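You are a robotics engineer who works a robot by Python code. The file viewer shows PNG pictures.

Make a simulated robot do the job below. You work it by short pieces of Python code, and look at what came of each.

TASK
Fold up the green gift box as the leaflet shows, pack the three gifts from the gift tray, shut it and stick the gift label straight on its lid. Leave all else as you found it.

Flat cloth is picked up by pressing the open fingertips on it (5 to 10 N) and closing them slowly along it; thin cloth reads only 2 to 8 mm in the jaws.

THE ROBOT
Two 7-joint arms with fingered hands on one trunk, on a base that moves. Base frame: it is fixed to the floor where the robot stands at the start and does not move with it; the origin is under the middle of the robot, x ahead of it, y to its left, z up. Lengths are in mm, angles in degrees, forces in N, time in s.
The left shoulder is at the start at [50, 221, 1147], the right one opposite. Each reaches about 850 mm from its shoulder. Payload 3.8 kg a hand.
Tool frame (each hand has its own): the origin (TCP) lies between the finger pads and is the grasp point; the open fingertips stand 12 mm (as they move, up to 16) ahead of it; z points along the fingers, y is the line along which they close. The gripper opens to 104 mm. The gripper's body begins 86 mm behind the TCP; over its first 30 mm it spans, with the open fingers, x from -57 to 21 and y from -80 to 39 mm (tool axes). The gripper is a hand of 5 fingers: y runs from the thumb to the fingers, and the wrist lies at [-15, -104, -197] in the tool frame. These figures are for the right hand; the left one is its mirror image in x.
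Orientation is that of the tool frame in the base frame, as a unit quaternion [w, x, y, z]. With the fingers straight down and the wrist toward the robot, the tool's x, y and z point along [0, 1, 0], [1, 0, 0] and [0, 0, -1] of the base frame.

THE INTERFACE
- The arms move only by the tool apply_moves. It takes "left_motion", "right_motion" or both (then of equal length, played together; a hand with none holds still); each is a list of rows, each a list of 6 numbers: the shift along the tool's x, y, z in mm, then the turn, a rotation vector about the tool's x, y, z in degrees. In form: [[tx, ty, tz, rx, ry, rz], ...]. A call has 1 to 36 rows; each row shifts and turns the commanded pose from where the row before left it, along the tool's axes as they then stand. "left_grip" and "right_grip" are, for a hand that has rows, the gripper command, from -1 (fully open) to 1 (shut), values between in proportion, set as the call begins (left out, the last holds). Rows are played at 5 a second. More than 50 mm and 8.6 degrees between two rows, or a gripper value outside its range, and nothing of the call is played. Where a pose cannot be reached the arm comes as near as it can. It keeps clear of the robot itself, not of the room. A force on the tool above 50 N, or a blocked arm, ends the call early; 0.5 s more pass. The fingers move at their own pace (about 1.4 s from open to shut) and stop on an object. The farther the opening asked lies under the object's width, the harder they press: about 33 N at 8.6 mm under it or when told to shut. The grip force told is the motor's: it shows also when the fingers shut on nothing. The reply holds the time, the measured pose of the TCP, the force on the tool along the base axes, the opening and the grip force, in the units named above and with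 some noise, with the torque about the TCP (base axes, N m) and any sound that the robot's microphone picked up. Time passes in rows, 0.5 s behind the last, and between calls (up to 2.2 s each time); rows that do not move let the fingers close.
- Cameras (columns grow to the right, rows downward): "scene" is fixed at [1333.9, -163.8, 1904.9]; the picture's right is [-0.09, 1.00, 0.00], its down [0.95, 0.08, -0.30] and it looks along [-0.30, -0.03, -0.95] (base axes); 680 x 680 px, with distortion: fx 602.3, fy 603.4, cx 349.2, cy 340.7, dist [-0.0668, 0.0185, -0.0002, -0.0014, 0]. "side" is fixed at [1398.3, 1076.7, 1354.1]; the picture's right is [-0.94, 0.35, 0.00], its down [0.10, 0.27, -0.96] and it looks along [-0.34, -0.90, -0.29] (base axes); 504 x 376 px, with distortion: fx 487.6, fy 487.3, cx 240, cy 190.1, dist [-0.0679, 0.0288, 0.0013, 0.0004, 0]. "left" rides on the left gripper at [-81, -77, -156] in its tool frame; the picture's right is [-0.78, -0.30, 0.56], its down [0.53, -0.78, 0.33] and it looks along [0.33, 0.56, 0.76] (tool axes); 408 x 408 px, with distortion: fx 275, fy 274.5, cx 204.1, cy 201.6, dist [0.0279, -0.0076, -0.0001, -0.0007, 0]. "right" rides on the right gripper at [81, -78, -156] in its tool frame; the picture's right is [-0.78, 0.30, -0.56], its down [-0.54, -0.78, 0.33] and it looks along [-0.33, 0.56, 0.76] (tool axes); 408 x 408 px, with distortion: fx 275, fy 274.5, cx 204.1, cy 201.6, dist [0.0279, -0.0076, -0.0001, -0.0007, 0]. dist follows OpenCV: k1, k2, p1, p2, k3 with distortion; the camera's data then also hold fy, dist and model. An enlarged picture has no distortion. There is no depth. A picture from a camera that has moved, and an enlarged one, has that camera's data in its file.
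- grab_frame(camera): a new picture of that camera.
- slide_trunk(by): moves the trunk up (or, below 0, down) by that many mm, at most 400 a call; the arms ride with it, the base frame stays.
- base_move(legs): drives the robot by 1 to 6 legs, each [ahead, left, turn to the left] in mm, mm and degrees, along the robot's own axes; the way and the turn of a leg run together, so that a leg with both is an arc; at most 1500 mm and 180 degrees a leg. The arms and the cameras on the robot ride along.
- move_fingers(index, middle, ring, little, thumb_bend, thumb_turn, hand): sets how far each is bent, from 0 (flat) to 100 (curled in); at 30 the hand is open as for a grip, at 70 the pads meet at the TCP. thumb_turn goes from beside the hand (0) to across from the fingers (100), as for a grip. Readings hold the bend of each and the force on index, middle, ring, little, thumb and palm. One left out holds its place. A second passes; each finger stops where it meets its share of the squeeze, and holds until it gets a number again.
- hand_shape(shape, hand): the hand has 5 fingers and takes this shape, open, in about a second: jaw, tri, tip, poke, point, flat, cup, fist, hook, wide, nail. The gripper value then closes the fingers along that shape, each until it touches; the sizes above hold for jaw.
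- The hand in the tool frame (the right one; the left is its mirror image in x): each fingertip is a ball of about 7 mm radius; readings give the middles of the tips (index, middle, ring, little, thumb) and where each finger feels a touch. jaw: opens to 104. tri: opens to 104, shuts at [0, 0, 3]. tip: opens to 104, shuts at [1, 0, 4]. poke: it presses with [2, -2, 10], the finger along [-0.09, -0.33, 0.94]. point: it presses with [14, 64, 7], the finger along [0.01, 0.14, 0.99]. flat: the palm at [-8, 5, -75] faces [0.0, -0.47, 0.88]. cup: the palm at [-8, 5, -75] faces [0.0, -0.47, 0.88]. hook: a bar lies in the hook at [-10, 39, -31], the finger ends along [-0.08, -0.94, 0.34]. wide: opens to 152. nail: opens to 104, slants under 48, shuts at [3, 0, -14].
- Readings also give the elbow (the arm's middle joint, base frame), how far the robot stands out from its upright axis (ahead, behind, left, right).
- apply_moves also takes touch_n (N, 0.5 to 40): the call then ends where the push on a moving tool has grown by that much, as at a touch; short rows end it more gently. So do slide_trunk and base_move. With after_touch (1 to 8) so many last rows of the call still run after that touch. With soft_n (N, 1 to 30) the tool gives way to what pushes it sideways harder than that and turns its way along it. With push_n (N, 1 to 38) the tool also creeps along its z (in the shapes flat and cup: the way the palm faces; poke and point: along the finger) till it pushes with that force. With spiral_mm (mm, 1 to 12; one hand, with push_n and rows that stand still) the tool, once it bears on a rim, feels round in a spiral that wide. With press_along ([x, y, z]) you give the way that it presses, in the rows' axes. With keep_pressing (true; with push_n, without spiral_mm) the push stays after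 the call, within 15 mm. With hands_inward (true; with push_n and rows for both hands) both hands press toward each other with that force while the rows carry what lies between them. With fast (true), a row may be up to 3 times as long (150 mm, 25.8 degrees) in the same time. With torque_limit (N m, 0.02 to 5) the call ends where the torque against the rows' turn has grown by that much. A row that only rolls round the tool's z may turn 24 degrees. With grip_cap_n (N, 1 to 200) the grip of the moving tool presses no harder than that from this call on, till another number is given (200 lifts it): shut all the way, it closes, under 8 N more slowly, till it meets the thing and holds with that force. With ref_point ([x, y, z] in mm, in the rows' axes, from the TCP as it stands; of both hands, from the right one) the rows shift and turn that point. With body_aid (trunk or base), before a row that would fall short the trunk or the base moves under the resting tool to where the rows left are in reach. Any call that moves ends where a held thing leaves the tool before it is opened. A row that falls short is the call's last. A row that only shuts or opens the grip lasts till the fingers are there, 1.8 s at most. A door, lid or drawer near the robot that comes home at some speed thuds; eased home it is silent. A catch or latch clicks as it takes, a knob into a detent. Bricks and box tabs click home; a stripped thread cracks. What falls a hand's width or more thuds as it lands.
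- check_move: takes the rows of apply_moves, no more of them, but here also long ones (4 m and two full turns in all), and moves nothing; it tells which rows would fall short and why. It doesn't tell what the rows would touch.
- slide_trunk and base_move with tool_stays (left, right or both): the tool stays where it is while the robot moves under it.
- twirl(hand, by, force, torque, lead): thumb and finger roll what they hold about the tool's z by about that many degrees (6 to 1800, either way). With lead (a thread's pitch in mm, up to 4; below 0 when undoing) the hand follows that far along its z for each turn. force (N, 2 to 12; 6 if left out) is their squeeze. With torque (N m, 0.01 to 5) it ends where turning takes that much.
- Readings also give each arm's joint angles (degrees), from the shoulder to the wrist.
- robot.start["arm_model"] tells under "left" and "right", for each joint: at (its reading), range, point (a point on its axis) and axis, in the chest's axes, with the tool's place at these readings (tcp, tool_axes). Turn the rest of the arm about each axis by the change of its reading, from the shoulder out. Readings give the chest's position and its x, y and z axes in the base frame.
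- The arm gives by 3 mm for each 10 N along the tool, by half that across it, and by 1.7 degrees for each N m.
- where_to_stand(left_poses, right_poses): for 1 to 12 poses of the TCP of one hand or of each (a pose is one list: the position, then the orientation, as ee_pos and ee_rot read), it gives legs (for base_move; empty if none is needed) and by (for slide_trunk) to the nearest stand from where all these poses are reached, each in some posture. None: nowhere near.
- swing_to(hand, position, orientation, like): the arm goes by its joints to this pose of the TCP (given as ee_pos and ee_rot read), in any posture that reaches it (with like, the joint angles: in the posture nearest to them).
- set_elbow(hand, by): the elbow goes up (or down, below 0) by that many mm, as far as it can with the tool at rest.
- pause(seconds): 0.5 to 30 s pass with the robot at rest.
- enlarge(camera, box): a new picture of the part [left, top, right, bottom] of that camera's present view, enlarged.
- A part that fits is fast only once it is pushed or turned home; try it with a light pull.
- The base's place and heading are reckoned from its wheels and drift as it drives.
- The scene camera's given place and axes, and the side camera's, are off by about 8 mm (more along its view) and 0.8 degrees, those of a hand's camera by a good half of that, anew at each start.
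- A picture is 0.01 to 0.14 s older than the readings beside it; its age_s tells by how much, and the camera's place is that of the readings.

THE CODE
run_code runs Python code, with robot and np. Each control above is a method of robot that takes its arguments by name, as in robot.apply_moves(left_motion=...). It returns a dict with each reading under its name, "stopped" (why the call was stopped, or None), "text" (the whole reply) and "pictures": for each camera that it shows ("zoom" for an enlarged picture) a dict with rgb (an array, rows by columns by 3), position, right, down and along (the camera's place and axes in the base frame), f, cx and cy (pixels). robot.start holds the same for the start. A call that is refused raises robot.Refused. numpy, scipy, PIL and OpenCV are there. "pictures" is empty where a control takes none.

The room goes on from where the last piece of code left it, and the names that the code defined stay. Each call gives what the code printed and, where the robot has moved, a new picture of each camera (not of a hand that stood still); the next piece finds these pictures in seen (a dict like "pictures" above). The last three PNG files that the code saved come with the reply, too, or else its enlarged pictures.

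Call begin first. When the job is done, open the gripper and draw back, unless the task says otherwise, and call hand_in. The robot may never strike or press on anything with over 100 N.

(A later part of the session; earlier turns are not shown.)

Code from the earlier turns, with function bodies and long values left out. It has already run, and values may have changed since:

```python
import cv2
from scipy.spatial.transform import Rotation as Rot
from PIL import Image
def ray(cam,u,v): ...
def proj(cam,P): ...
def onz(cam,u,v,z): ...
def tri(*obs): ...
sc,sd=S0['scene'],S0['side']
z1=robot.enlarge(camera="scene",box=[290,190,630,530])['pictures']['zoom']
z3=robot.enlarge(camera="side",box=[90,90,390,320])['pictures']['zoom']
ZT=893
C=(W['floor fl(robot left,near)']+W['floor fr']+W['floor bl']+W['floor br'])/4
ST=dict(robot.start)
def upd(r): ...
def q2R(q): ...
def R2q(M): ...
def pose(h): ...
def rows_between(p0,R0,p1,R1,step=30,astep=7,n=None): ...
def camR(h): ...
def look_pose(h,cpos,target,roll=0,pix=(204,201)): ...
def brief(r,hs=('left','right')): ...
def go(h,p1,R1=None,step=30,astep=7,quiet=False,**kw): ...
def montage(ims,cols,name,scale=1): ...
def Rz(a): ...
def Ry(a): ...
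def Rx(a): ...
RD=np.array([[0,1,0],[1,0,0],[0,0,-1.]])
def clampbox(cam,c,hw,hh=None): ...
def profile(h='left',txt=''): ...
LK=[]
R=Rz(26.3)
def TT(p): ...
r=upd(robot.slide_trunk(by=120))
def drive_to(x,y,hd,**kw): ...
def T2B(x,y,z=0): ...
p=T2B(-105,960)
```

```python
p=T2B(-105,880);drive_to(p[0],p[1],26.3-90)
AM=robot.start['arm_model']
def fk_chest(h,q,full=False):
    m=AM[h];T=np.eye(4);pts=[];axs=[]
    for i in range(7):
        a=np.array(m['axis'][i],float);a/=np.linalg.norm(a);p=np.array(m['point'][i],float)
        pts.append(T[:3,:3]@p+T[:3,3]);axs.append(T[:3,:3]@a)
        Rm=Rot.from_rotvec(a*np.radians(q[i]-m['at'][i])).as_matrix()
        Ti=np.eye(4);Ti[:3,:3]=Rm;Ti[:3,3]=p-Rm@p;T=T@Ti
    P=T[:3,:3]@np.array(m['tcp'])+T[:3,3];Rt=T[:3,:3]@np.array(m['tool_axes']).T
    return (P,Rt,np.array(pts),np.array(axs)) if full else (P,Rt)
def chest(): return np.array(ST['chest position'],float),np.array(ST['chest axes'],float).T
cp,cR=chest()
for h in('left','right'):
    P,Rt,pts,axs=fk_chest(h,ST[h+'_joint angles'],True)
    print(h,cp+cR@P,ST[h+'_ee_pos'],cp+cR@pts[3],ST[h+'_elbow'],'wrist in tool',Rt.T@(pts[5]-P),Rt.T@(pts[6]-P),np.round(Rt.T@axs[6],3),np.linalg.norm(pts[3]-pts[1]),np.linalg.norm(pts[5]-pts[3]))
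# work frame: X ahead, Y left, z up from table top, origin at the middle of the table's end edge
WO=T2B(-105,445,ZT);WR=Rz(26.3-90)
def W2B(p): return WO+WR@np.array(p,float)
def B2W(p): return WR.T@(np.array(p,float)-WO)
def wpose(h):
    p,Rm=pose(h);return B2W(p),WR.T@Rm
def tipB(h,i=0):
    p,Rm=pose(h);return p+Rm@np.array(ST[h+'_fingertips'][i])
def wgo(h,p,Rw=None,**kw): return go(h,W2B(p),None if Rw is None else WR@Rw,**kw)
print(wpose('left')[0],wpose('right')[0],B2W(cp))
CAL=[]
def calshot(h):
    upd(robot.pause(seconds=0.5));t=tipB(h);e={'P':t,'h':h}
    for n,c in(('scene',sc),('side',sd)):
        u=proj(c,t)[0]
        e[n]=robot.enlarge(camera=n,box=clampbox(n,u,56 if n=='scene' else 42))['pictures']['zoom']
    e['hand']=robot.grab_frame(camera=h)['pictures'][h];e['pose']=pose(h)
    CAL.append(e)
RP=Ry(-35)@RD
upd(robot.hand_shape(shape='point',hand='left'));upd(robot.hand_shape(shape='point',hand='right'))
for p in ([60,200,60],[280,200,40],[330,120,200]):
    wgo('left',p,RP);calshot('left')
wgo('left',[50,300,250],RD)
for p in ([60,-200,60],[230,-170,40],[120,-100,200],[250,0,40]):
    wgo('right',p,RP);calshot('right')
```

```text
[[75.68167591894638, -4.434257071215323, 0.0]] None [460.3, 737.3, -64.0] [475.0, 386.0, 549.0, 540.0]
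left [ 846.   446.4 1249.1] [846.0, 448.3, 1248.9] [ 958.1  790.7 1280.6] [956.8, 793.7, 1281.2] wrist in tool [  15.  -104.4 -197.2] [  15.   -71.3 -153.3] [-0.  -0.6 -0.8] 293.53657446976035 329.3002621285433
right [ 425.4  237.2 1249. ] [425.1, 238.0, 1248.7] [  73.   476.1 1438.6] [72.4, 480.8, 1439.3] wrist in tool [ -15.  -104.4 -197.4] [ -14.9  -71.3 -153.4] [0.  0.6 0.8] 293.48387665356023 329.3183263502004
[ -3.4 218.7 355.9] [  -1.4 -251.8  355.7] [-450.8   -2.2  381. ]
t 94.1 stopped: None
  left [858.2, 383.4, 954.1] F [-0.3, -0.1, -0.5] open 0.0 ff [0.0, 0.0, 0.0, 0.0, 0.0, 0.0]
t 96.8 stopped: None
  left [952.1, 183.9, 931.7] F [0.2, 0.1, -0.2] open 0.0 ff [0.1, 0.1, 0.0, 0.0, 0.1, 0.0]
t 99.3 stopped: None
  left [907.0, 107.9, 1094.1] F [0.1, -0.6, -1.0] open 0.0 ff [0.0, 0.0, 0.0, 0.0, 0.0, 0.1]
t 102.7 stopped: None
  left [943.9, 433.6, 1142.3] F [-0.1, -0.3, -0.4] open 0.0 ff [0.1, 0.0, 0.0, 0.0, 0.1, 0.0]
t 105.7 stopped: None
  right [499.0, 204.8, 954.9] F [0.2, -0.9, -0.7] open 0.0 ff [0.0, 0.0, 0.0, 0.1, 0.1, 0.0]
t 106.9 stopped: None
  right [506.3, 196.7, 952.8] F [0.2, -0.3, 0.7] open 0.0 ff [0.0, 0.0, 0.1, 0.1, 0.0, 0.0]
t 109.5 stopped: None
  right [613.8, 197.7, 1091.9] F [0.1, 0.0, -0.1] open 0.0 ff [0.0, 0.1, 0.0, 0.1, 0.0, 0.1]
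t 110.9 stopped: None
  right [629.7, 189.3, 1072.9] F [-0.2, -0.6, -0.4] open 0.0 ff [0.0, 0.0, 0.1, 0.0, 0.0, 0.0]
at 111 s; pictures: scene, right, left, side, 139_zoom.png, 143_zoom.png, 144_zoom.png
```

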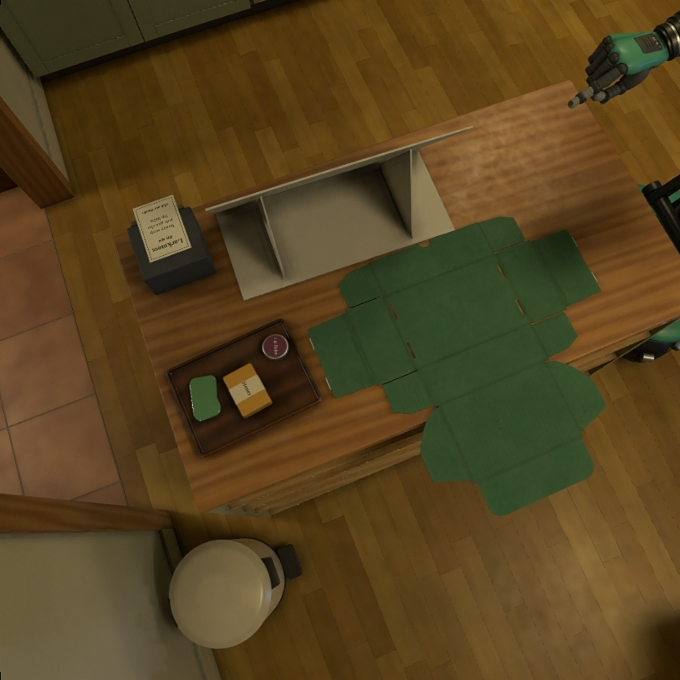

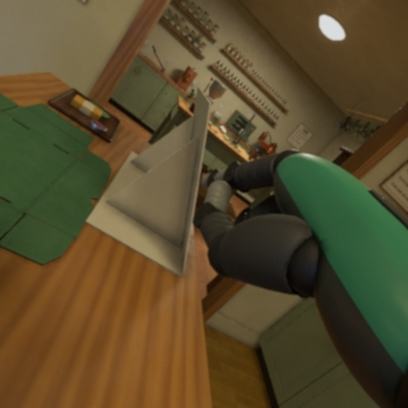

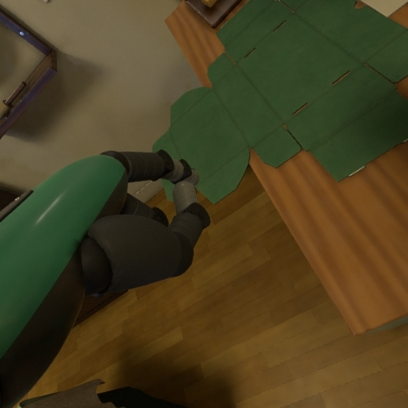

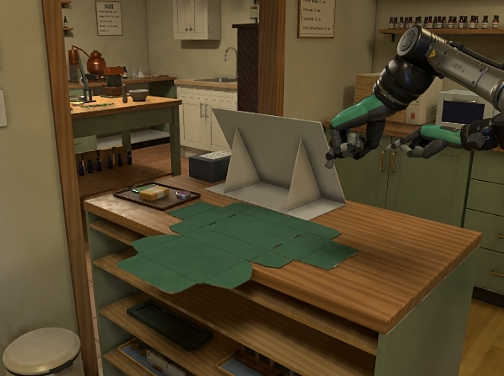

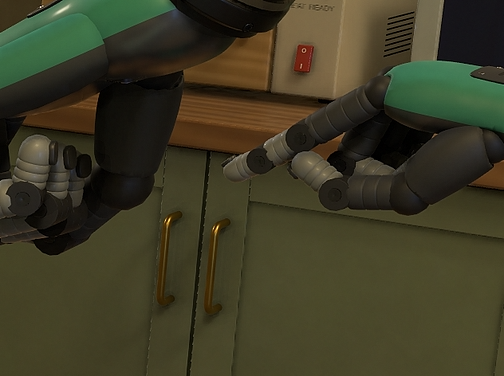

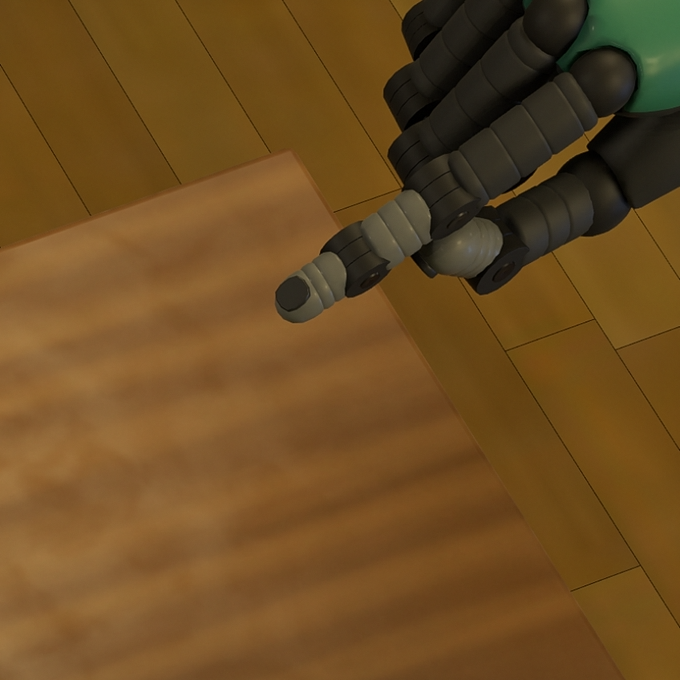

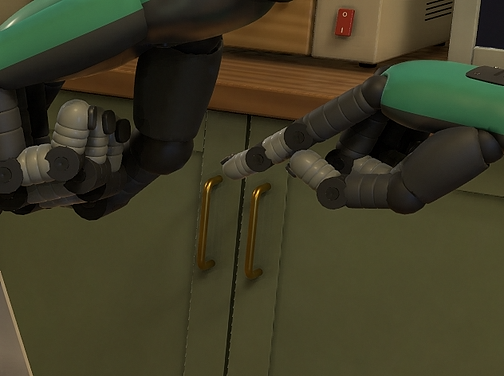

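```python
print(ST['text'])
p0,R0=pose('right')
print(robot.check_move(right_motion=rows_between(p0,R0,W2B([250,0,40]),WR@RP))['text'])
print(wpose('right'))
```

```text
time: 111.4
left_ee_pos: [943.2, 433.6, 1142.9]
left_ee_rot: [0.001, 0.974, 0.225, 0.002]
left_ft_force: [0.0, 0.1, -0.1]
left_mean force: [0.25, -0.19, 0.11]
left_wrist_torque: [-0.01, 0.01, 0.01]
left_opening: 0.0
left_finger_force: 0.0
left_shape: point
left_bend: [29.0, 100.0, 100.0, 100.0, 98.0, 87.0]
left_finger forces: [0.0, 0.0, 0.0, 0.1, 0.0, 0.1]
left_fingertips: [[-14.4, 61.8, 0.1], [10.1, -7.7, -57.2], [24.2, -8.8, -62.1], [37.8, -10.3, -67.1], [-16.7, 30.0, -26.8]]
left_joint angles: [89.0, 76.6, -74.7, 115.8, 71.0, -72.7, 40.7]
left_elbow: [955.8, 850.9, 1272.5]
right_ee_pos: [629.9, 188.8, 1072.4]
right_ee_rot: [0.293, 0.928, 0.22, 0.069]
right_ft_force: [0.3, -0.6, -0.9]
right_mean force: [0.01, -0.23, 0.16]
right_wrist_torque: [0.01, 0.01, 0.05]
right_opening: 0.0
right_finger_force: 0.0
right_shape: point
right_bend: [29.0, 100.0, 100.0, 100.0, 98.0, 87.0]
right_finger forces: [0.0, 0.0, 0.1, 0.1, 0.1, 0.0]
right_fingertips: [[14.1, 58.4, 2.7], [-10.4, -7.3, -56.5], [-24.4, -10.3, -62.2], [-37.1, -9.7, -66.8], [17.2, 31.1, -27.1]]
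right_joint angles: [-65.1, 146.9, 48.5, 115.9, 13.3, -66.7, 119.2]
right_elbow: [251.8, 341.0, 1353.7]
trunk travel left (down, up): [-346.0, 111.0]
robot x, y, heading: [460.2, 737.7, -64.0]
stands out: [628.0, 385.0, 568.0, 435.0]
chest position: [447.6, 754.5, 1272.9]
chest axes: [[0.4421, -0.8962, -0.0359], [0.8968, 0.4424, -0.0001], [0.0159, -0.0322, 0.9994]]
right hand would fall short: row 1, 2, 3, 4, 5, 6, 7 (row 1: joint 1, 2 at its end (1 is at the shoulder); short by 29.0 mm and 0.0 degrees; another posture of the arm reaches the last pose; with body_aid the robot looks for a place from which the rows are in reach)
right fingertips at the last pose, as now bent (base frame): [[798.0, 84.0, 965.0], [738.0, 152.0, 976.0], [722.0, 151.0, 979.0], [710.0, 148.0, 983.0], [783.0, 121.0, 974.0]]
(array([133.5, -90. , 179.4]), array([[-0. ,  0.8,  0.6],
       [ 1. ,  0. ,  0. ],
       [-0. ,  0.6, -0.8]]))
at 111 s; pictures: scene, side
```

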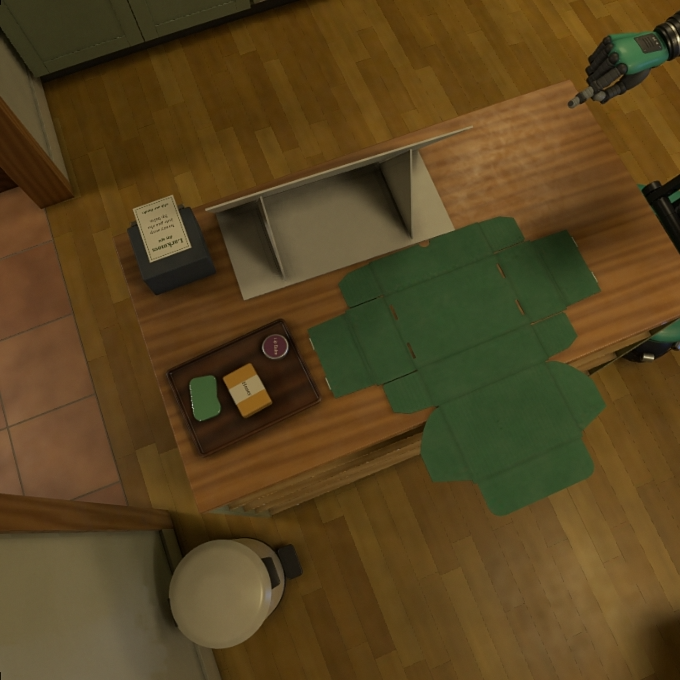

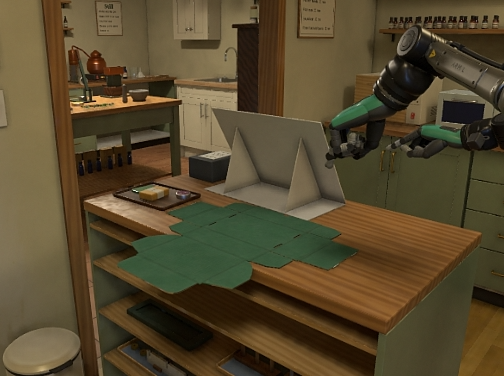

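```python
def ik(h,P,Rt,q0,qref=None,it=200,ch=None):
    cp,cR=ch or chest();Pc=cR.T@(np.array(P)-cp);Rc=cR.T@Rt
    lo,hi=np.array(AM[h]['range']).T;q=np.array(q0,float)
    for i in range(it):
        p,Rm,pts,axs=fk_chest(h,q,True)
        e=np.r_[(Pc-p)/300,Rot.from_matrix(Rc@Rm.T).as_rotvec()]
        J=np.r_[np.cross(axs,p-pts).T/300,axs.T]
        Jp=J.T@np.linalg.inv(J@J.T+1e-3*np.eye(6))
        dq=Jp@e
        if qref is not None and i<it-25: dq+=0.1*(np.eye(7)-Jp@J)@np.radians(np.array(qref)-q)
        dq=np.degrees(dq);dq*=min(1,15/max(1e-9,np.abs(dq).max()))
        q=np.clip(q+dq,lo+3,hi-3)
        if np.abs(dq).max()<0.02:break
    p,Rm,pts,axs=fk_chest(h,q,True)
    return q,np.linalg.norm(Pc-p),np.degrees(Rot.from_matrix(Rc@Rm.T).magnitude()),np.array([B2W(cp+cR@x) for x in pts])
def go(h,p1,R1=None,step=30,astep=7,quiet=False,**kw):
    p0,R0=pose(h)
    if R1 is None:R1=R0
    rows=rows_between(p0,R0,np.array(p1,float),R1,step,astep)
    for i in range(0,len(rows),36):
        r=upd(robot.apply_moves(**{h+'_motion':rows[i:i+36]},**kw))
        if r['stopped']:break
    err=np.linalg.norm(pose(h)[0]-p1)
    if not quiet or r['stopped'] or err>5: wb(h,r,err)
    return r
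def wb(h,r=None,err=0):
    print(h,'W',wpose(h)[0],'F',WR.T@np.array(ST[h+'_ft_force']),'ff',ST[h+'_finger forces'],'q',np.round(ST[h+'_joint angles']).astype(int).tolist(),('STOP '+str(r['stopped'])) if r and r['stopped'] else '',('ERR %.0f'%err) if err>5 else '')
    if r:
        for l in r['text'].split('\n'):
            if any(w in l for w in('sound','heard','click','thud','short','crack')): print('   !!',l)
QN=[40,40,0,90,30,-60,20]
wgo('right',[20,-280,260],RP)
q,e,a,pts=ik('right',W2B([20,-280,260]),WR@RP,QN,QN);print(q,e,a,pts[3])
r=upd(robot.swing_to(hand='right',position=list(W2B([20,-280,260])),orientation=R2q(WR@RP),like=[float(x) for x in q]));wb('right',r)
```

```text
right W [  24.4 -274.5  258.1] F [ 0.  -0.8  0.6] ff [0.0, 0.1, 0.1, 0.0, 0.0, 0.1] q [-28, 78, 28, 144, 20, -53, 66]  ERR 7
   !! right hand out of reach, approached as far as the arm can: row 8 (row 8: joint 4 at its end (1 is at the shoulder); short by 7.0 mm and 0.0 degrees)
[ -1.8  32.6  14.4 141.   23.4 -69.   19.8] 25.992934389966567 3.3958931863664215 [-402.9 -384.1  136.6]
Traceback (most recent call last):
  File "code16", line 35, in <module>
    r=upd(robot.swing_to(hand='right',position=list(W2B([20,-280,260])),orientation=R2q(WR@RP),like=[float(x) for x in q]));wb('right',r)
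          ~~~~~~~~~~~~~~^^^^^^^^^^^^^^^^^^^^^^^^^^^^^^^^^^^^^^^^^^^^^^^^^^^^^^^^^^^^^^^^^^^^^^^^^^^^^^^^^^^^^^^^^^^^^^^^^^
Refused: it found no way there; nothing moved
at 113 s; pictures: scene, right, side
```

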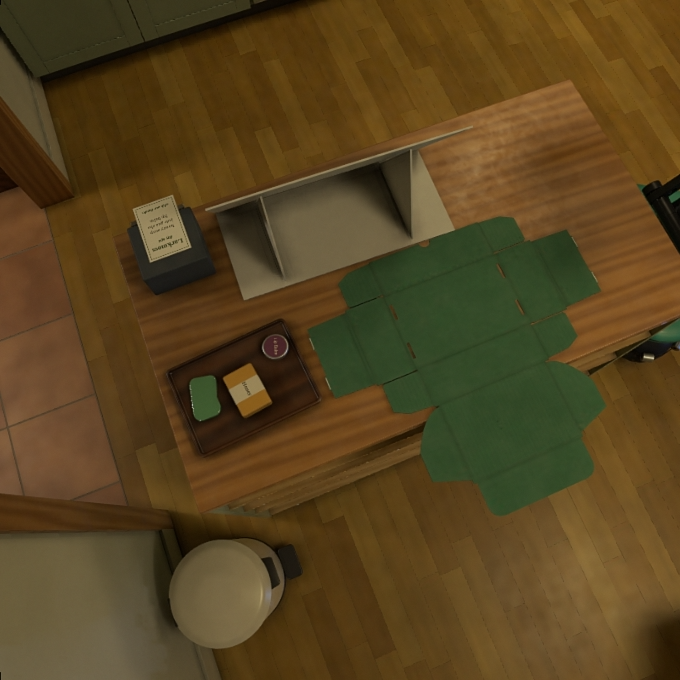

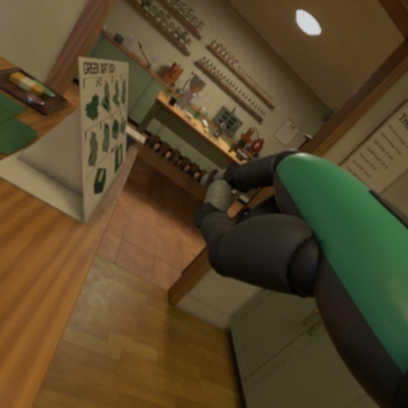

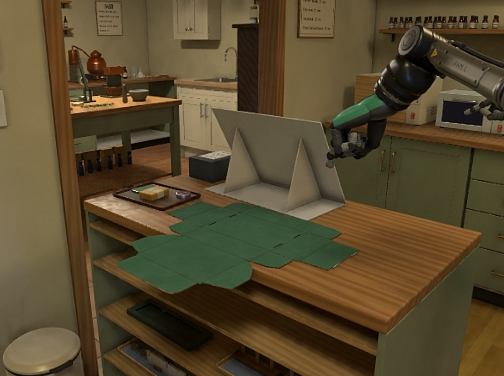

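```python
wgo('right',[150,-200,160],RP)
r=upd(robot.set_elbow(hand='right',by=-80));wb('right',r);print(B2W(ST['right_elbow']))
for p in ([230,-170,40],[250,0,40],[330,60,120]):
    wgo('right',p,RP);calshot('right')
wgo('right',[100,-220,180],Ry(-15)@RD)
def calview(cams=None):
    ims=[]
    for k,e in enumerate(CAL):
        for n in('scene','side'):
            z=e[n] if cams is None else rezoom(e[n],n)
            u=proj(z,e['P'])[0];x0,y0=int(u[0])-100,int(u[1])-100
            im=cv2.copyMakeBorder(z['rgb'],200,200,200,200,cv2.BORDER_CONSTANT)[y0+200:y0+400,x0+200:x0+400]
            im=np.clip(im*1.5,0,255).astype(np.uint8).copy()
            cv2.putText(im,'%d%s'%(k,n[:2]),(2,14),0,0.5,(255,255,255),1)
            rad=7*z['f']/np.dot(e['P']-z['position'],z['along'])
            cv2.circle(im,(100,100),int(round(rad)),(255,0,0),1)
            e[n+'_o']=(x0,y0);ims.append(im)
    montage(ims,6,'a.png',1.25)
calview()
```

```text
right W [ 153.2 -201.7  159.7] F [ 0.2 -0.4 -0.7] ff [0.0, 0.0, 0.1, 0.1, 0.1, 0.0] q [-61, 134, 36, 114, 1, -53, 123]  
right W [ 152.3 -201.4  160.2] F [ 0.6 -0.2  0. ] ff [0.0, 0.0, 0.0, 0.1, 0.0, 0.0] q [-68, 129, 44, 114, 1, -54, 116]  
[-220.8 -436.1  433.8]
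right W [ 181.8 -188.5  110.1] F [0.5 0.4 0.6] ff [0.1, 0.0, 0.0, 0.1, 0.1, 0.0] q [-68, 146, 32, 102, -2, -53, 136]  ERR 87
   !! right hand out of reach, approached as far as the arm can: row 3 (row 3: joint 1, 2 at its end (1 is at the shoulder); short by 27.0 mm and 0.0 degrees)
right W [ 182.1 -188.4  110.6] F [-0.2  0.1 -0.7] ff [0.1, 0.1, 0.1, 0.0, 0.1, 0.0] q [-68, 146, 32, 102, -3, -53, 136]  ERR 212
   !! right hand out of reach, approached as far as the arm can: row 1 (row 1: joint 1, 2 at its end (1 is at the shoulder); short by 28.0 mm and 0.0 degrees)
right W [ 182.6 -185.9  110.7] F [-0.5  0.3  0.3] ff [0.0, 0.0, 0.0, 0.0, 0.0, 0.1] q [-67, 147, 32, 103, -2, -53, 136]  ERR 287
   !! right hand out of reach, approached as far as the arm can: row 1 (row 1: joint 1, 2 at its end (1 is at the shoulder); short by 26.0 mm and 0.0 degrees)
right W [ 101.  -219.4  180.9] F [-0.6  0.5  0.4] ff [0.0, 0.0, 0.1, 0.1, 0.0, 0.0] q [-40, 135, 26, 119, 40, -39, 101]
at 122 s; pictures: scene, right, side, a.png
```

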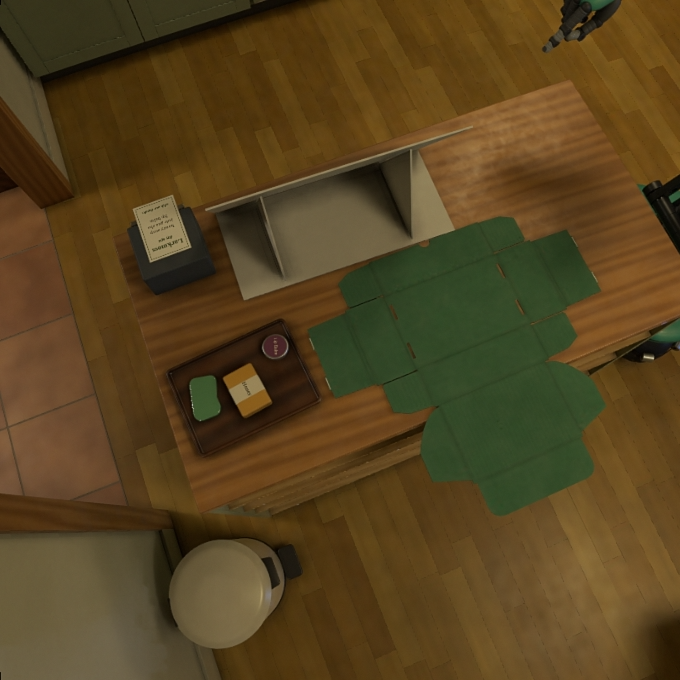

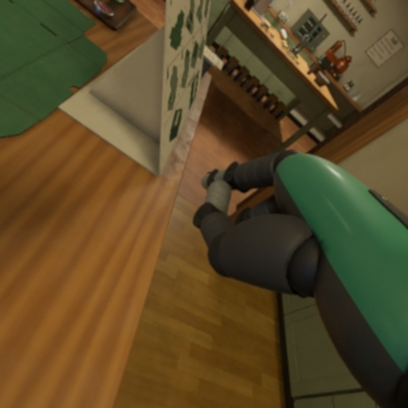

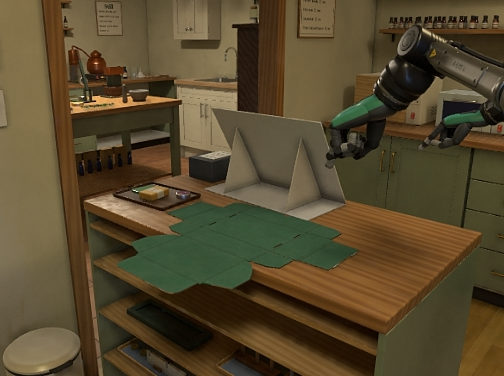

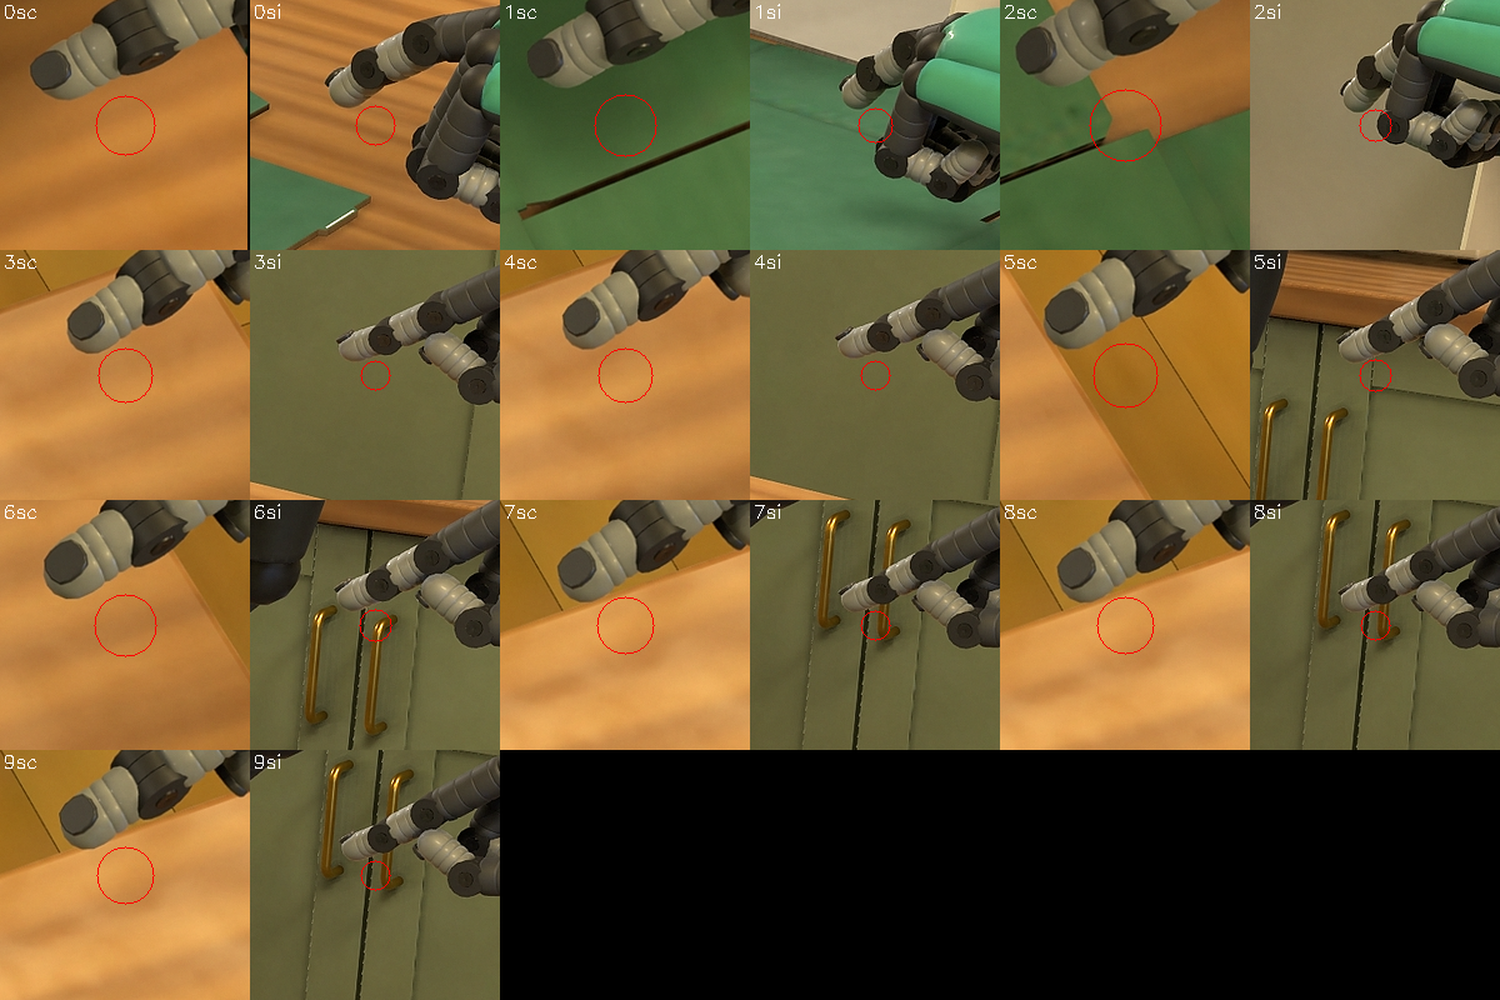

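```python
QN=[45,45,-35,105,50,-60,20]
P1=W2B([100,-230,230]);R1=WR@Ry(-15)@RD
q,e,a,pts=ik('right',P1,R1,QN,QN);print(q,e,a,pts[3])
r=upd(robot.swing_to(hand='right',position=list(P1),orientation=R2q(R1),like=[float(x) for x in q]));wb('right',r);print(B2W(ST['right_elbow']))
if ST['right_joint angles'][1]<85:
    for p in ([230,-150,40],[250,0,40],[330,60,120]):
        wgo('right',p,RP);calshot('right')
    wgo('right',[100,-220,180],Ry(-15)@RD)
    wgo('left',[130,230,40],RP);calshot('left')
    wgo('left',[300,260,50],Rz(-30)@RP);calshot('left')
    wgo('left',[100,280,180],Ry(-15)@RD)
    calview()
```

```text
[ 43.1  52.7 -31.1 119.5  35.8 -78.6  42.6] 0.023276613208091566 0.005323292229381541 [-272.4 -446.6  255.2]
right W [  99.2 -230.6  230.5] F [-0.3  0.6  0.3] ff [0.0, 0.1, 0.0, 0.0, 0.0, 0.0] q [44, 54, -32, 120, 36, -78, 44]  
[-270.1 -450.1  258.5]
right W [ 230.3 -147.3   38.9] F [-0.1 -0.3  0.2] ff [0.0, 0.0, 0.0, 0.0, 0.1, 0.1] q [34, 25, -44, 82, -19, -38, 63]  
right W [250.2  -0.2  39.2] F [ 0.1 -0.7 -0.3] ff [0.0, 0.1, 0.0, 0.1, 0.1, 0.0] q [41, 2, -47, 61, -35, -42, 70]  
right W [325.4  54.  117. ] F [-0.8 -0.7 -0.8] ff [0.0, 0.0, 0.0, 0.1, 0.0, 0.1] q [72, -20, -57, 12, -27, -30, 82]  ERR 8
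   !! right hand out of reach, approached as far as the arm can: row 5 (row 5: the arm is stretched; short by 10.0 mm and 0.0 degrees)
right W [  98.8 -219.8  180.7] F [ 0.3 -0.7  0.4] ff [0.0, 0.0, 0.0, 0.0, 0.1, 0.0] q [42, 56, -40, 120, 32, -71, 49]  
left W [127.  230.2  40.1] F [ 0.  -0.2  0.1] ff [0.0, 0.0, 0.0, 0.0, 0.0, 0.0] q [54, 61, -86, 107, -23, -47, 104]  
left W [301.2 260.7  48.9] F [-0.5 -0.1  0.3] ff [0.0, 0.1, 0.0, 0.1, 0.0, 0.0] q [60, 27, -56, 28, -38, 31, 89]  
left W [ 99.9 281.1 181.9] F [-0.5  0.1  0.2] ff [0.0, 0.0, 0.0, 0.0, 0.0, 0.0] q [133, 68, -142, 118, 45, -42, 72]
at 144 s; pictures: scene, left, side, a.png
```

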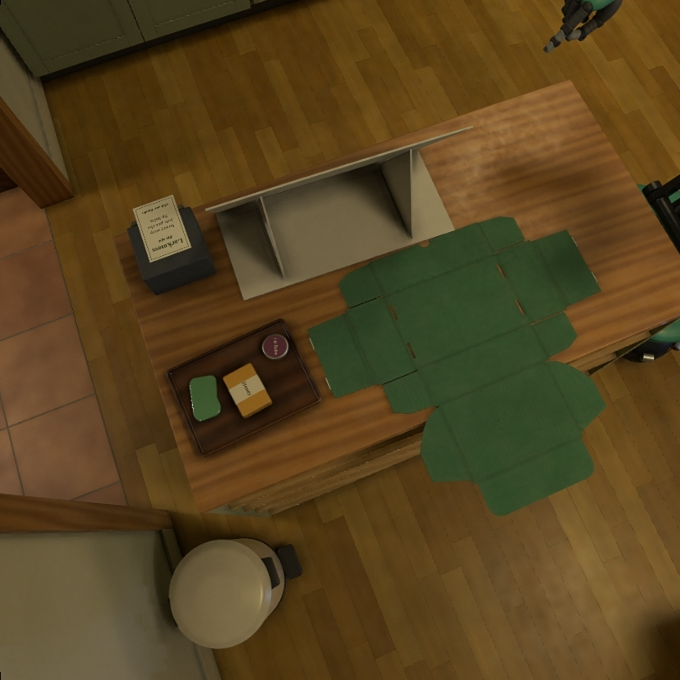

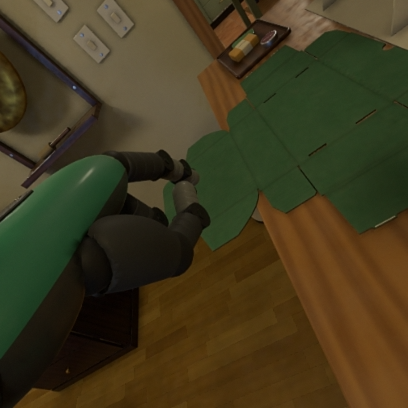

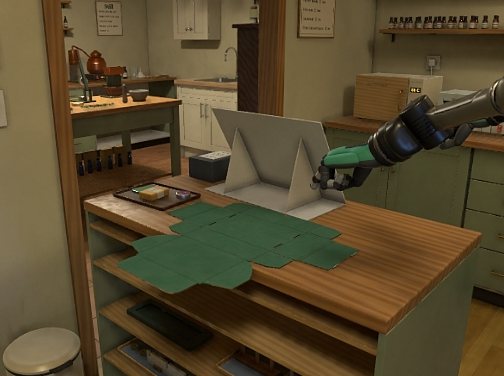

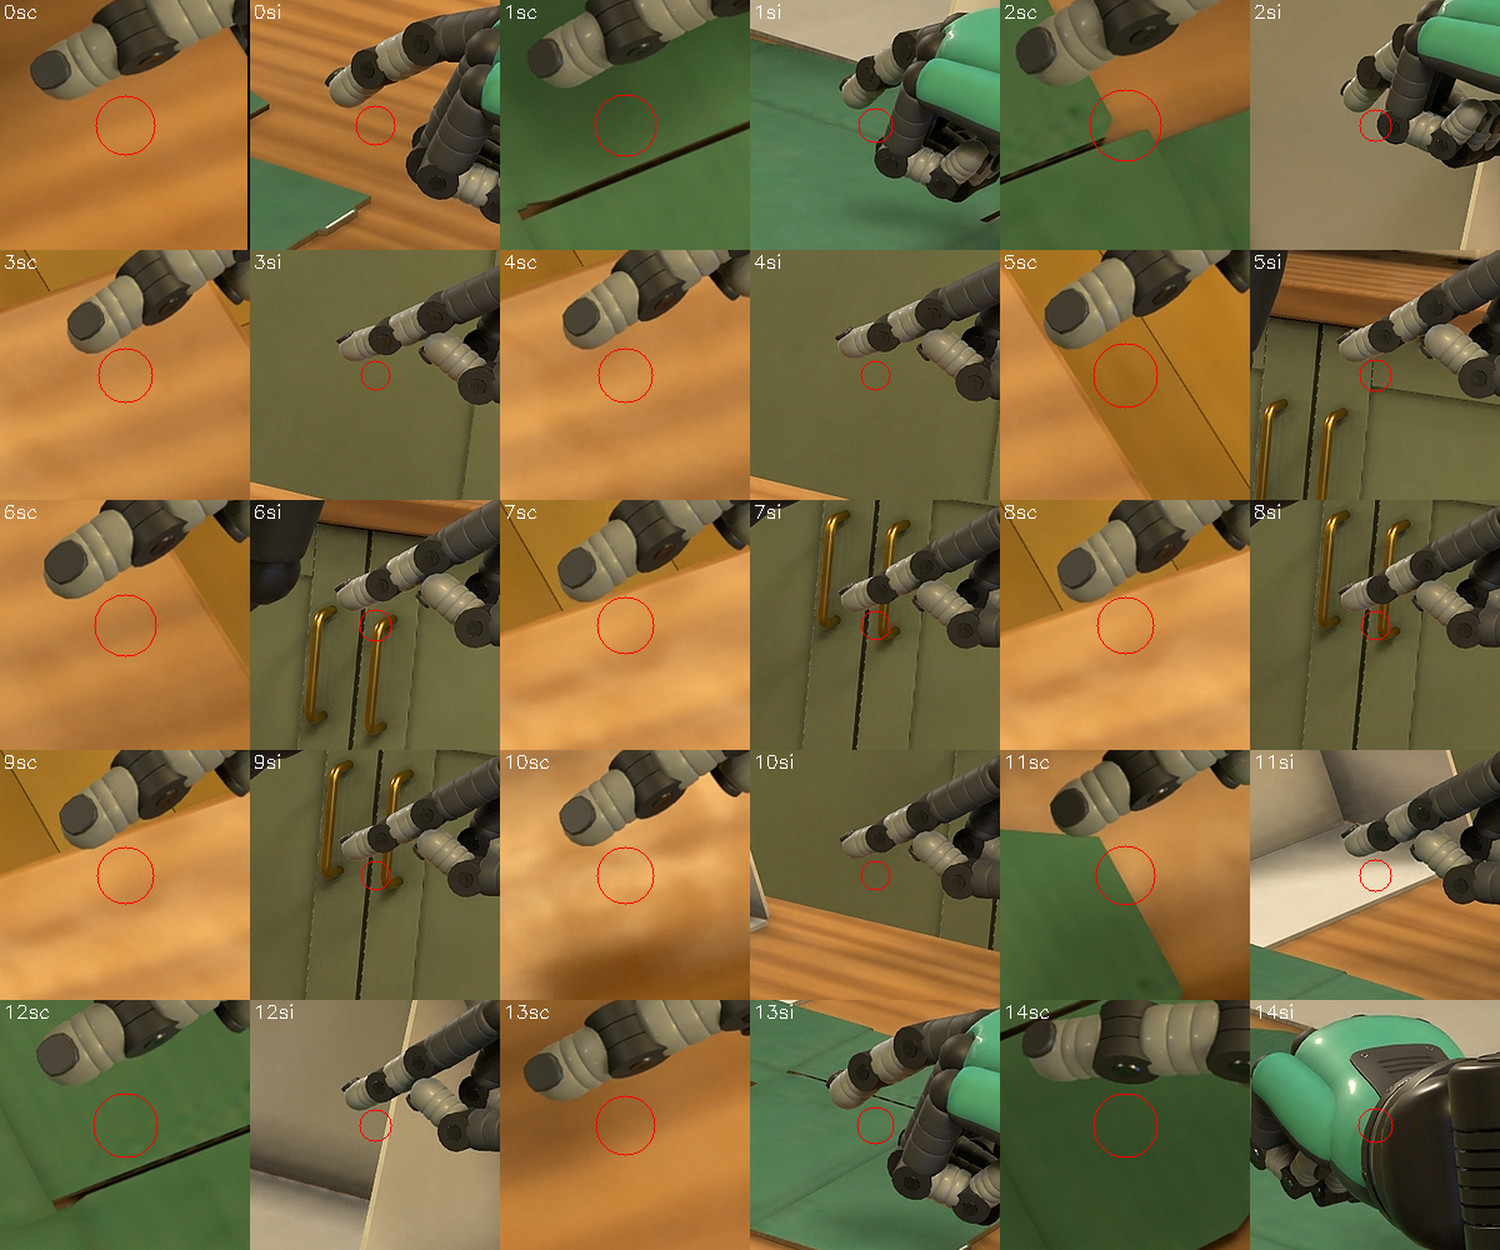

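```python
from scipy.optimize import least_squares
PK={0:((61,71),(95,89)),1:((59,58),(107,92)),2:((51,52),(108,97)),3:((95,76),(102,97)),4:((90,73),(101,94)),5:((76,67),(104,96)),6:((75,68),(101,95)),7:((86,74),(105,97)),9:((88,71),(105,97)),10:((88,68),(104,94)),11:((80,58),(108,91)),12:((69,56),(109,95)),13:((53,72),(95,91)),14:((52,51),None)}
COR={'scene':np.zeros(6),'side':np.zeros(6)}
def corr(c,x):
    c=dict(c);Rm=Rot.from_rotvec(x[3:],degrees=True).as_matrix()
    c['position']=np.array(c['position'])+x[:3]
    for k in('right','down','along'): c[k]=Rm@np.array(c[k])
    return c
for j,n in enumerate(('scene','side')):
    def res(x):
        o=[]
        for k,v in PK.items():
            if v[j] is None: continue
            e=CAL[k];z=corr(e[n],x);u=np.array(v[j])/1.25+e[n+'_o']
            o+=list((proj(z,e['P'])[0]-u)*np.dot(e['P']-z['position'],z['along'])/z['f'])
        return np.r_[o,x[:3]/12,x[3:]/0.8]
    s=least_squares(res,np.zeros(6));COR[n]=s.x;print(n,np.round(s.x,2),np.round(res(s.x)[:-6].reshape(-1,2).T,1))
def rezoom(c,n): return corr(c,COR[n])
SC=rezoom(sc,'scene');SD=rezoom(sd,'side');Z1=rezoom(z1,'scene');Z3=rezoom(z3,'side')
for a in (((Z1,617,204),(Z3,396,294)),((Z1,548,81),(Z3,446,260)),((SC,572,80),(SD,481,233)),((SC,472,127),(SD,321,122)),((SC,454,232),(SD,307,220)),((SC,201,514),(SD,84,201))):
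    p,e=tri(*a);print(B2W(p),e)
```

```text
scene [14.9 18.8  8.2 -0.  -0.4  0.8] [[-0.4  0.1  0.5 -0.7  0.3  0.   0.2  0.6 -0.  -0.1 -1.2 -0.8  1.1  0.5]
 [ 0.2 -0.4 -0.1 -0.2  0.5  1.1  0.6 -1.2 -0.4 -0.5  1.1 -0.2 -1.1  0.7]]
side [-5.9 15.8  2.   0.6 -0.2  0.2] [[ 0.  -0.4 -0.2 -0.5  0.2 -0.8  0.7  0.3  0.2  0.9 -1.1 -0.6  1.3]
 [ 0.3 -0.4 -0.4 -1.   0.5  0.4  0.9 -0.5 -0.3  0.3  0.9 -0.2 -0.5]]
[168.1 184.3 -11.1] [1.3, 1.3]
[172.9  48.1  -8.6] [0.6, 0.6]
[  -3.  -264.4  -12.2] [0.5, 0.5]
[374.9 -67.3 251.7] [1.3, 1.3]
[377.  -24.4 -10.4] [2.3, 2.3]
[976.3 302.2 -14.3] [2.3, 2.3]
at 144 s; pictures: none, as the robot has not moved
```

```python
def fixpost(h,qref=None):
    P1,R1=pose(h);qref=qref or QN
    q,e,a,pts=ik(h,P1,R1,qref,qref)
    if e<2:
        r=upd(robot.swing_to(hand=h,position=list(P1),orientation=R2q(R1),like=[float(x) for x in q]));wb(h,r)
    else: print('no ik',q,e)
fixpost('left')
wgo('right',[100,-130,15],RD)
r=upd(robot.apply_moves(right_motion=[[0,0,2,0,0,0]]*18,touch_n=1.5));wb('right',r);print(B2W(tipB('right')),r['right_fingertips'][0]);
r=upd(robot.pause(seconds=1));print(r['right_mean force'],B2W(tipB('right')));print(r['text'])
wgo('right',[100,-220,180],Ry(-15)@RD)
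```

```text
left W [100.1 280.8 181.8] F [ 0.5  0.6 -1. ] ff [0.1, 0.0, 0.0, 0.0, 0.1, 0.0] q [31, 62, -25, 118, 39, -65, 40]  
right W [  99.6 -128.7   15.3] F [-0.3  0.6  0.6] ff [0.0, 0.1, 0.0, 0.1, 0.0, 0.0] q [42, 35, -54, 99, 23, -72, 51]  
right W [ 101.3 -129.3   -7.1] F [-0.3  0.4 -0.8] ff [0.0, 0.1, 0.0, 0.0, 0.1, 0.0] q [40, 34, -55, 96, 22, -69, 52] STOP stopped in row 12 (right hand): the force on the tool changed by as much as was asked; the commanded pose now lies on the row's line, as far along as the tool got 
[ 164.9 -115.    -5.4] [14.4, 63.6, -1.7]
[-0.14, 0.0, -0.07] [ 164.3 -115.    -6.8]
time: 153.0
left_ee_pos: [947.2, 384.4, 1075.3]
left_ee_rot: [0.125, 0.967, 0.221, 0.029]
left_ft_force: [0.0, -0.2, -0.8]
left_mean force: [0.18, -0.05, -0.07]
left_wrist_torque: [0.0, -0.01, 0.02]
left_opening: 0.0
left_finger_force: 0.0
left_shape: point
left_bend: [29.0, 100.0, 100.0, 100.0, 98.0, 87.0]
left_finger forces: [0.0, 0.1, 0.0, 0.0, 0.0, 0.1]
left_fingertips: [[-14.4, 61.8, 0.1], [10.1, -7.7, -57.2], [24.2, -8.8, -62.1], [37.8, -10.3, -67.1], [-16.7, 30.0, -26.8]]
left_joint angles: [30.9, 61.9, -25.6, 117.7, 38.6, -65.1, 40.1]
left_elbow: [932.3, 842.8, 1154.7]
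right_ee_pos: [580.6, 200.5, 886.4]
right_ee_rot: [0.0, 0.974, 0.227, 0.0]
right_ft_force: [0.7, -0.4, -0.8]
right_mean force: [-0.14, 0.0, -0.07]
right_wrist_torque: [-0.01, -0.03, 0.03]
right_opening: 0.2
right_finger_force: 0.1
right_shape: point
right_bend: [28.0, 100.0, 100.0, 100.0, 98.0, 87.0]
right_finger forces: [0.0, 0.1, 0.0, 0.0, 0.0, 0.1]
right_fingertips: [[14.1, 63.2, 0.2], [-10.4, -7.3, -56.5], [-24.4, -10.3, -62.2], [-37.1, -9.7, -66.8], [17.2, 31.1, -27.1]]
right_joint angles: [40.2, 34.5, -54.8, 96.1, 21.6, -69.0, 51.6]
right_elbow: [212.6, 405.1, 1084.0]
trunk travel left (down, up): [-345.0, 111.0]
robot x, y, heading: [460.2, 737.7, -64.0]
stands out: [608.0, 385.0, 552.0, 445.0]
chest position: [448.3, 755.0, 1274.7]
chest axes: [[0.4421, -0.8963, -0.0342], [0.8968, 0.4424, 0.0], [0.0152, -0.0307, 0.9994]]
right W [  98.2 -220.8  181.9] F [0.9 0.  0.3] ff [0.0, 0.0, 0.1, 0.0, 0.1, 0.0] q [42, 56, -40, 120, 32, -71, 50]
at 155 s; pictures: scene, side
```

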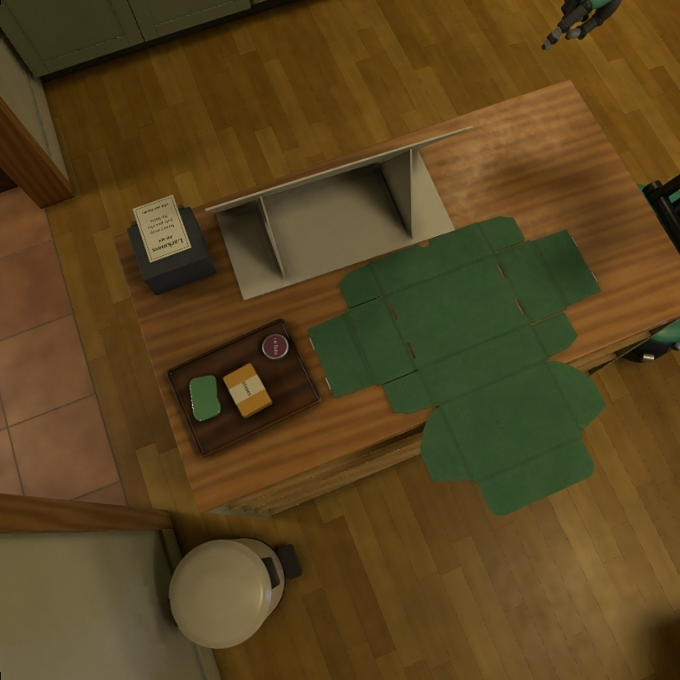

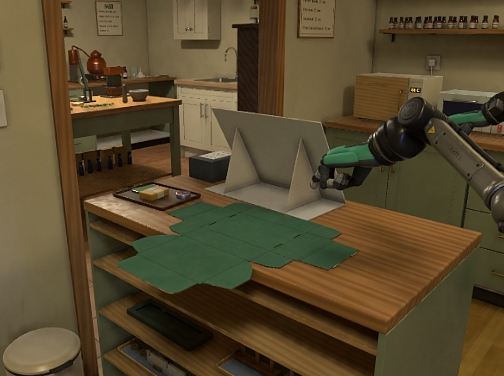

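```python
ZT=880.;WO[2]=ZT
cs=[B2W(onz(SC,*v,ZT)) for v in((572,80),(117,240),(201,514))]+[B2W(onz(SD,387,321,ZT))]
print(np.array(cs))
a1=np.degrees(np.arctan2(*(cs[1]-cs[0])[1::-1]));print(a1)
WO=W2B((cs[0]+cs[3])/2);WR=WR@Rz(a1)
print([B2W(onz(SC,*v,ZT)) for v in((572,80),(117,240),(201,514))],B2W(onz(SD,387,321,ZT)))
def zoom(n,center,half):
    "enlarge around W point with half-size in mm"
    c={'scene':SC,'side':SD}[n];P=W2B(center);u=proj(c,P)[0]
    hw=int(min(half*c['f']/np.dot(P-c['position'],c['along']),339 if n=='scene' else 187))
    hw=max(hw,56 if n=='scene' else 32)
    box=clampbox(n,u,hw) if n=='scene' else clampbox(n,u,int(hw*1.34),hw)
    return rezoom(robot.enlarge(camera=n,box=box)['pictures']['zoom'],n)
def ortho(cam,xr,yr,z=2,s=1.6,gain=1.5,grid=50):
    "top view: X up, Y left"
    Xs=np.arange(xr[1],xr[0],-1/s);Ys=np.arange(yr[1],yr[0],-1/s)
    G=np.stack(np.meshgrid(Xs,Ys,indexing='ij'),-1).reshape(-1,2)
    P=WO+np.c_[G,np.full(len(G),z)]@WR.T
    if cam.get('dist') is None:
        Q=P-cam['position'];d=Q@cam['along'];uv=np.c_[Q@cam['right']/d*cam['f']+cam['cx'],Q@cam['down']/d*cam['f']+cam['cy']]
    else: uv=proj(cam,P)
    uv=uv.reshape(len(Xs),len(Ys),2).astype(np.float32)
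    im=cv2.remap(cam['rgb'],uv[...,0],uv[...,1],cv2.INTER_CUBIC)
    im=np.clip(im*gain,0,255).astype(np.uint8).copy()
    if grid:
        for x in range(int(np.ceil(xr[0]/grid))*grid,int(xr[1])+1,grid):
            cv2.putText(im,str(x),(2,int((xr[1]-x)*s)+4),0,0.45,(255,255,255),1)
            for y in range(int(np.ceil(yr[0]/grid))*grid,int(yr[1])+1,grid):
                cv2.drawMarker(im,(int(round((yr[1]-y)*s)),int(round((xr[1]-x)*s))),(255,255,0),cv2.MARKER_CROSS,5,1)
        for y in range(int(np.ceil(yr[0]/grid))*grid,int(yr[1])+1,grid):
            cv2.putText(im,str(y),(int((yr[1]-y)*s)-14,12),0,0.45,(255,255,255),1)
    return im
im=ortho(Z1,(150,750),(-100,500),z=2,s=2,gain=2.0)
Image.fromarray(im).save('a.png')
ims=[zoom('side',[170,115,0],30)['rgb'],zoom('side',[330,115,0],60)['rgb'],zoom('scene',[200,115,0],90)['rgb'],zoom('side',[440,380,0],130)['rgb']]
montage([np.clip(i*1.6,0,255).astype(np.uint8) for i in ims],2,'b.png')
```

```text
[[  -4.1 -265.3    0. ]
 [ 986.2 -235.2    0. ]
 [ 977.2  304.4    0. ]
 [ -16.6  275.3    0. ]]
1.7433576083810958
[array([  -2. , -270.4,    0. ]), array([ 988.8, -270.4,    0. ]), array([996.2, 269.2,   0. ])] [  2.  270.4   0. ]
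at 155 s; pictures: a.png, b.png
```

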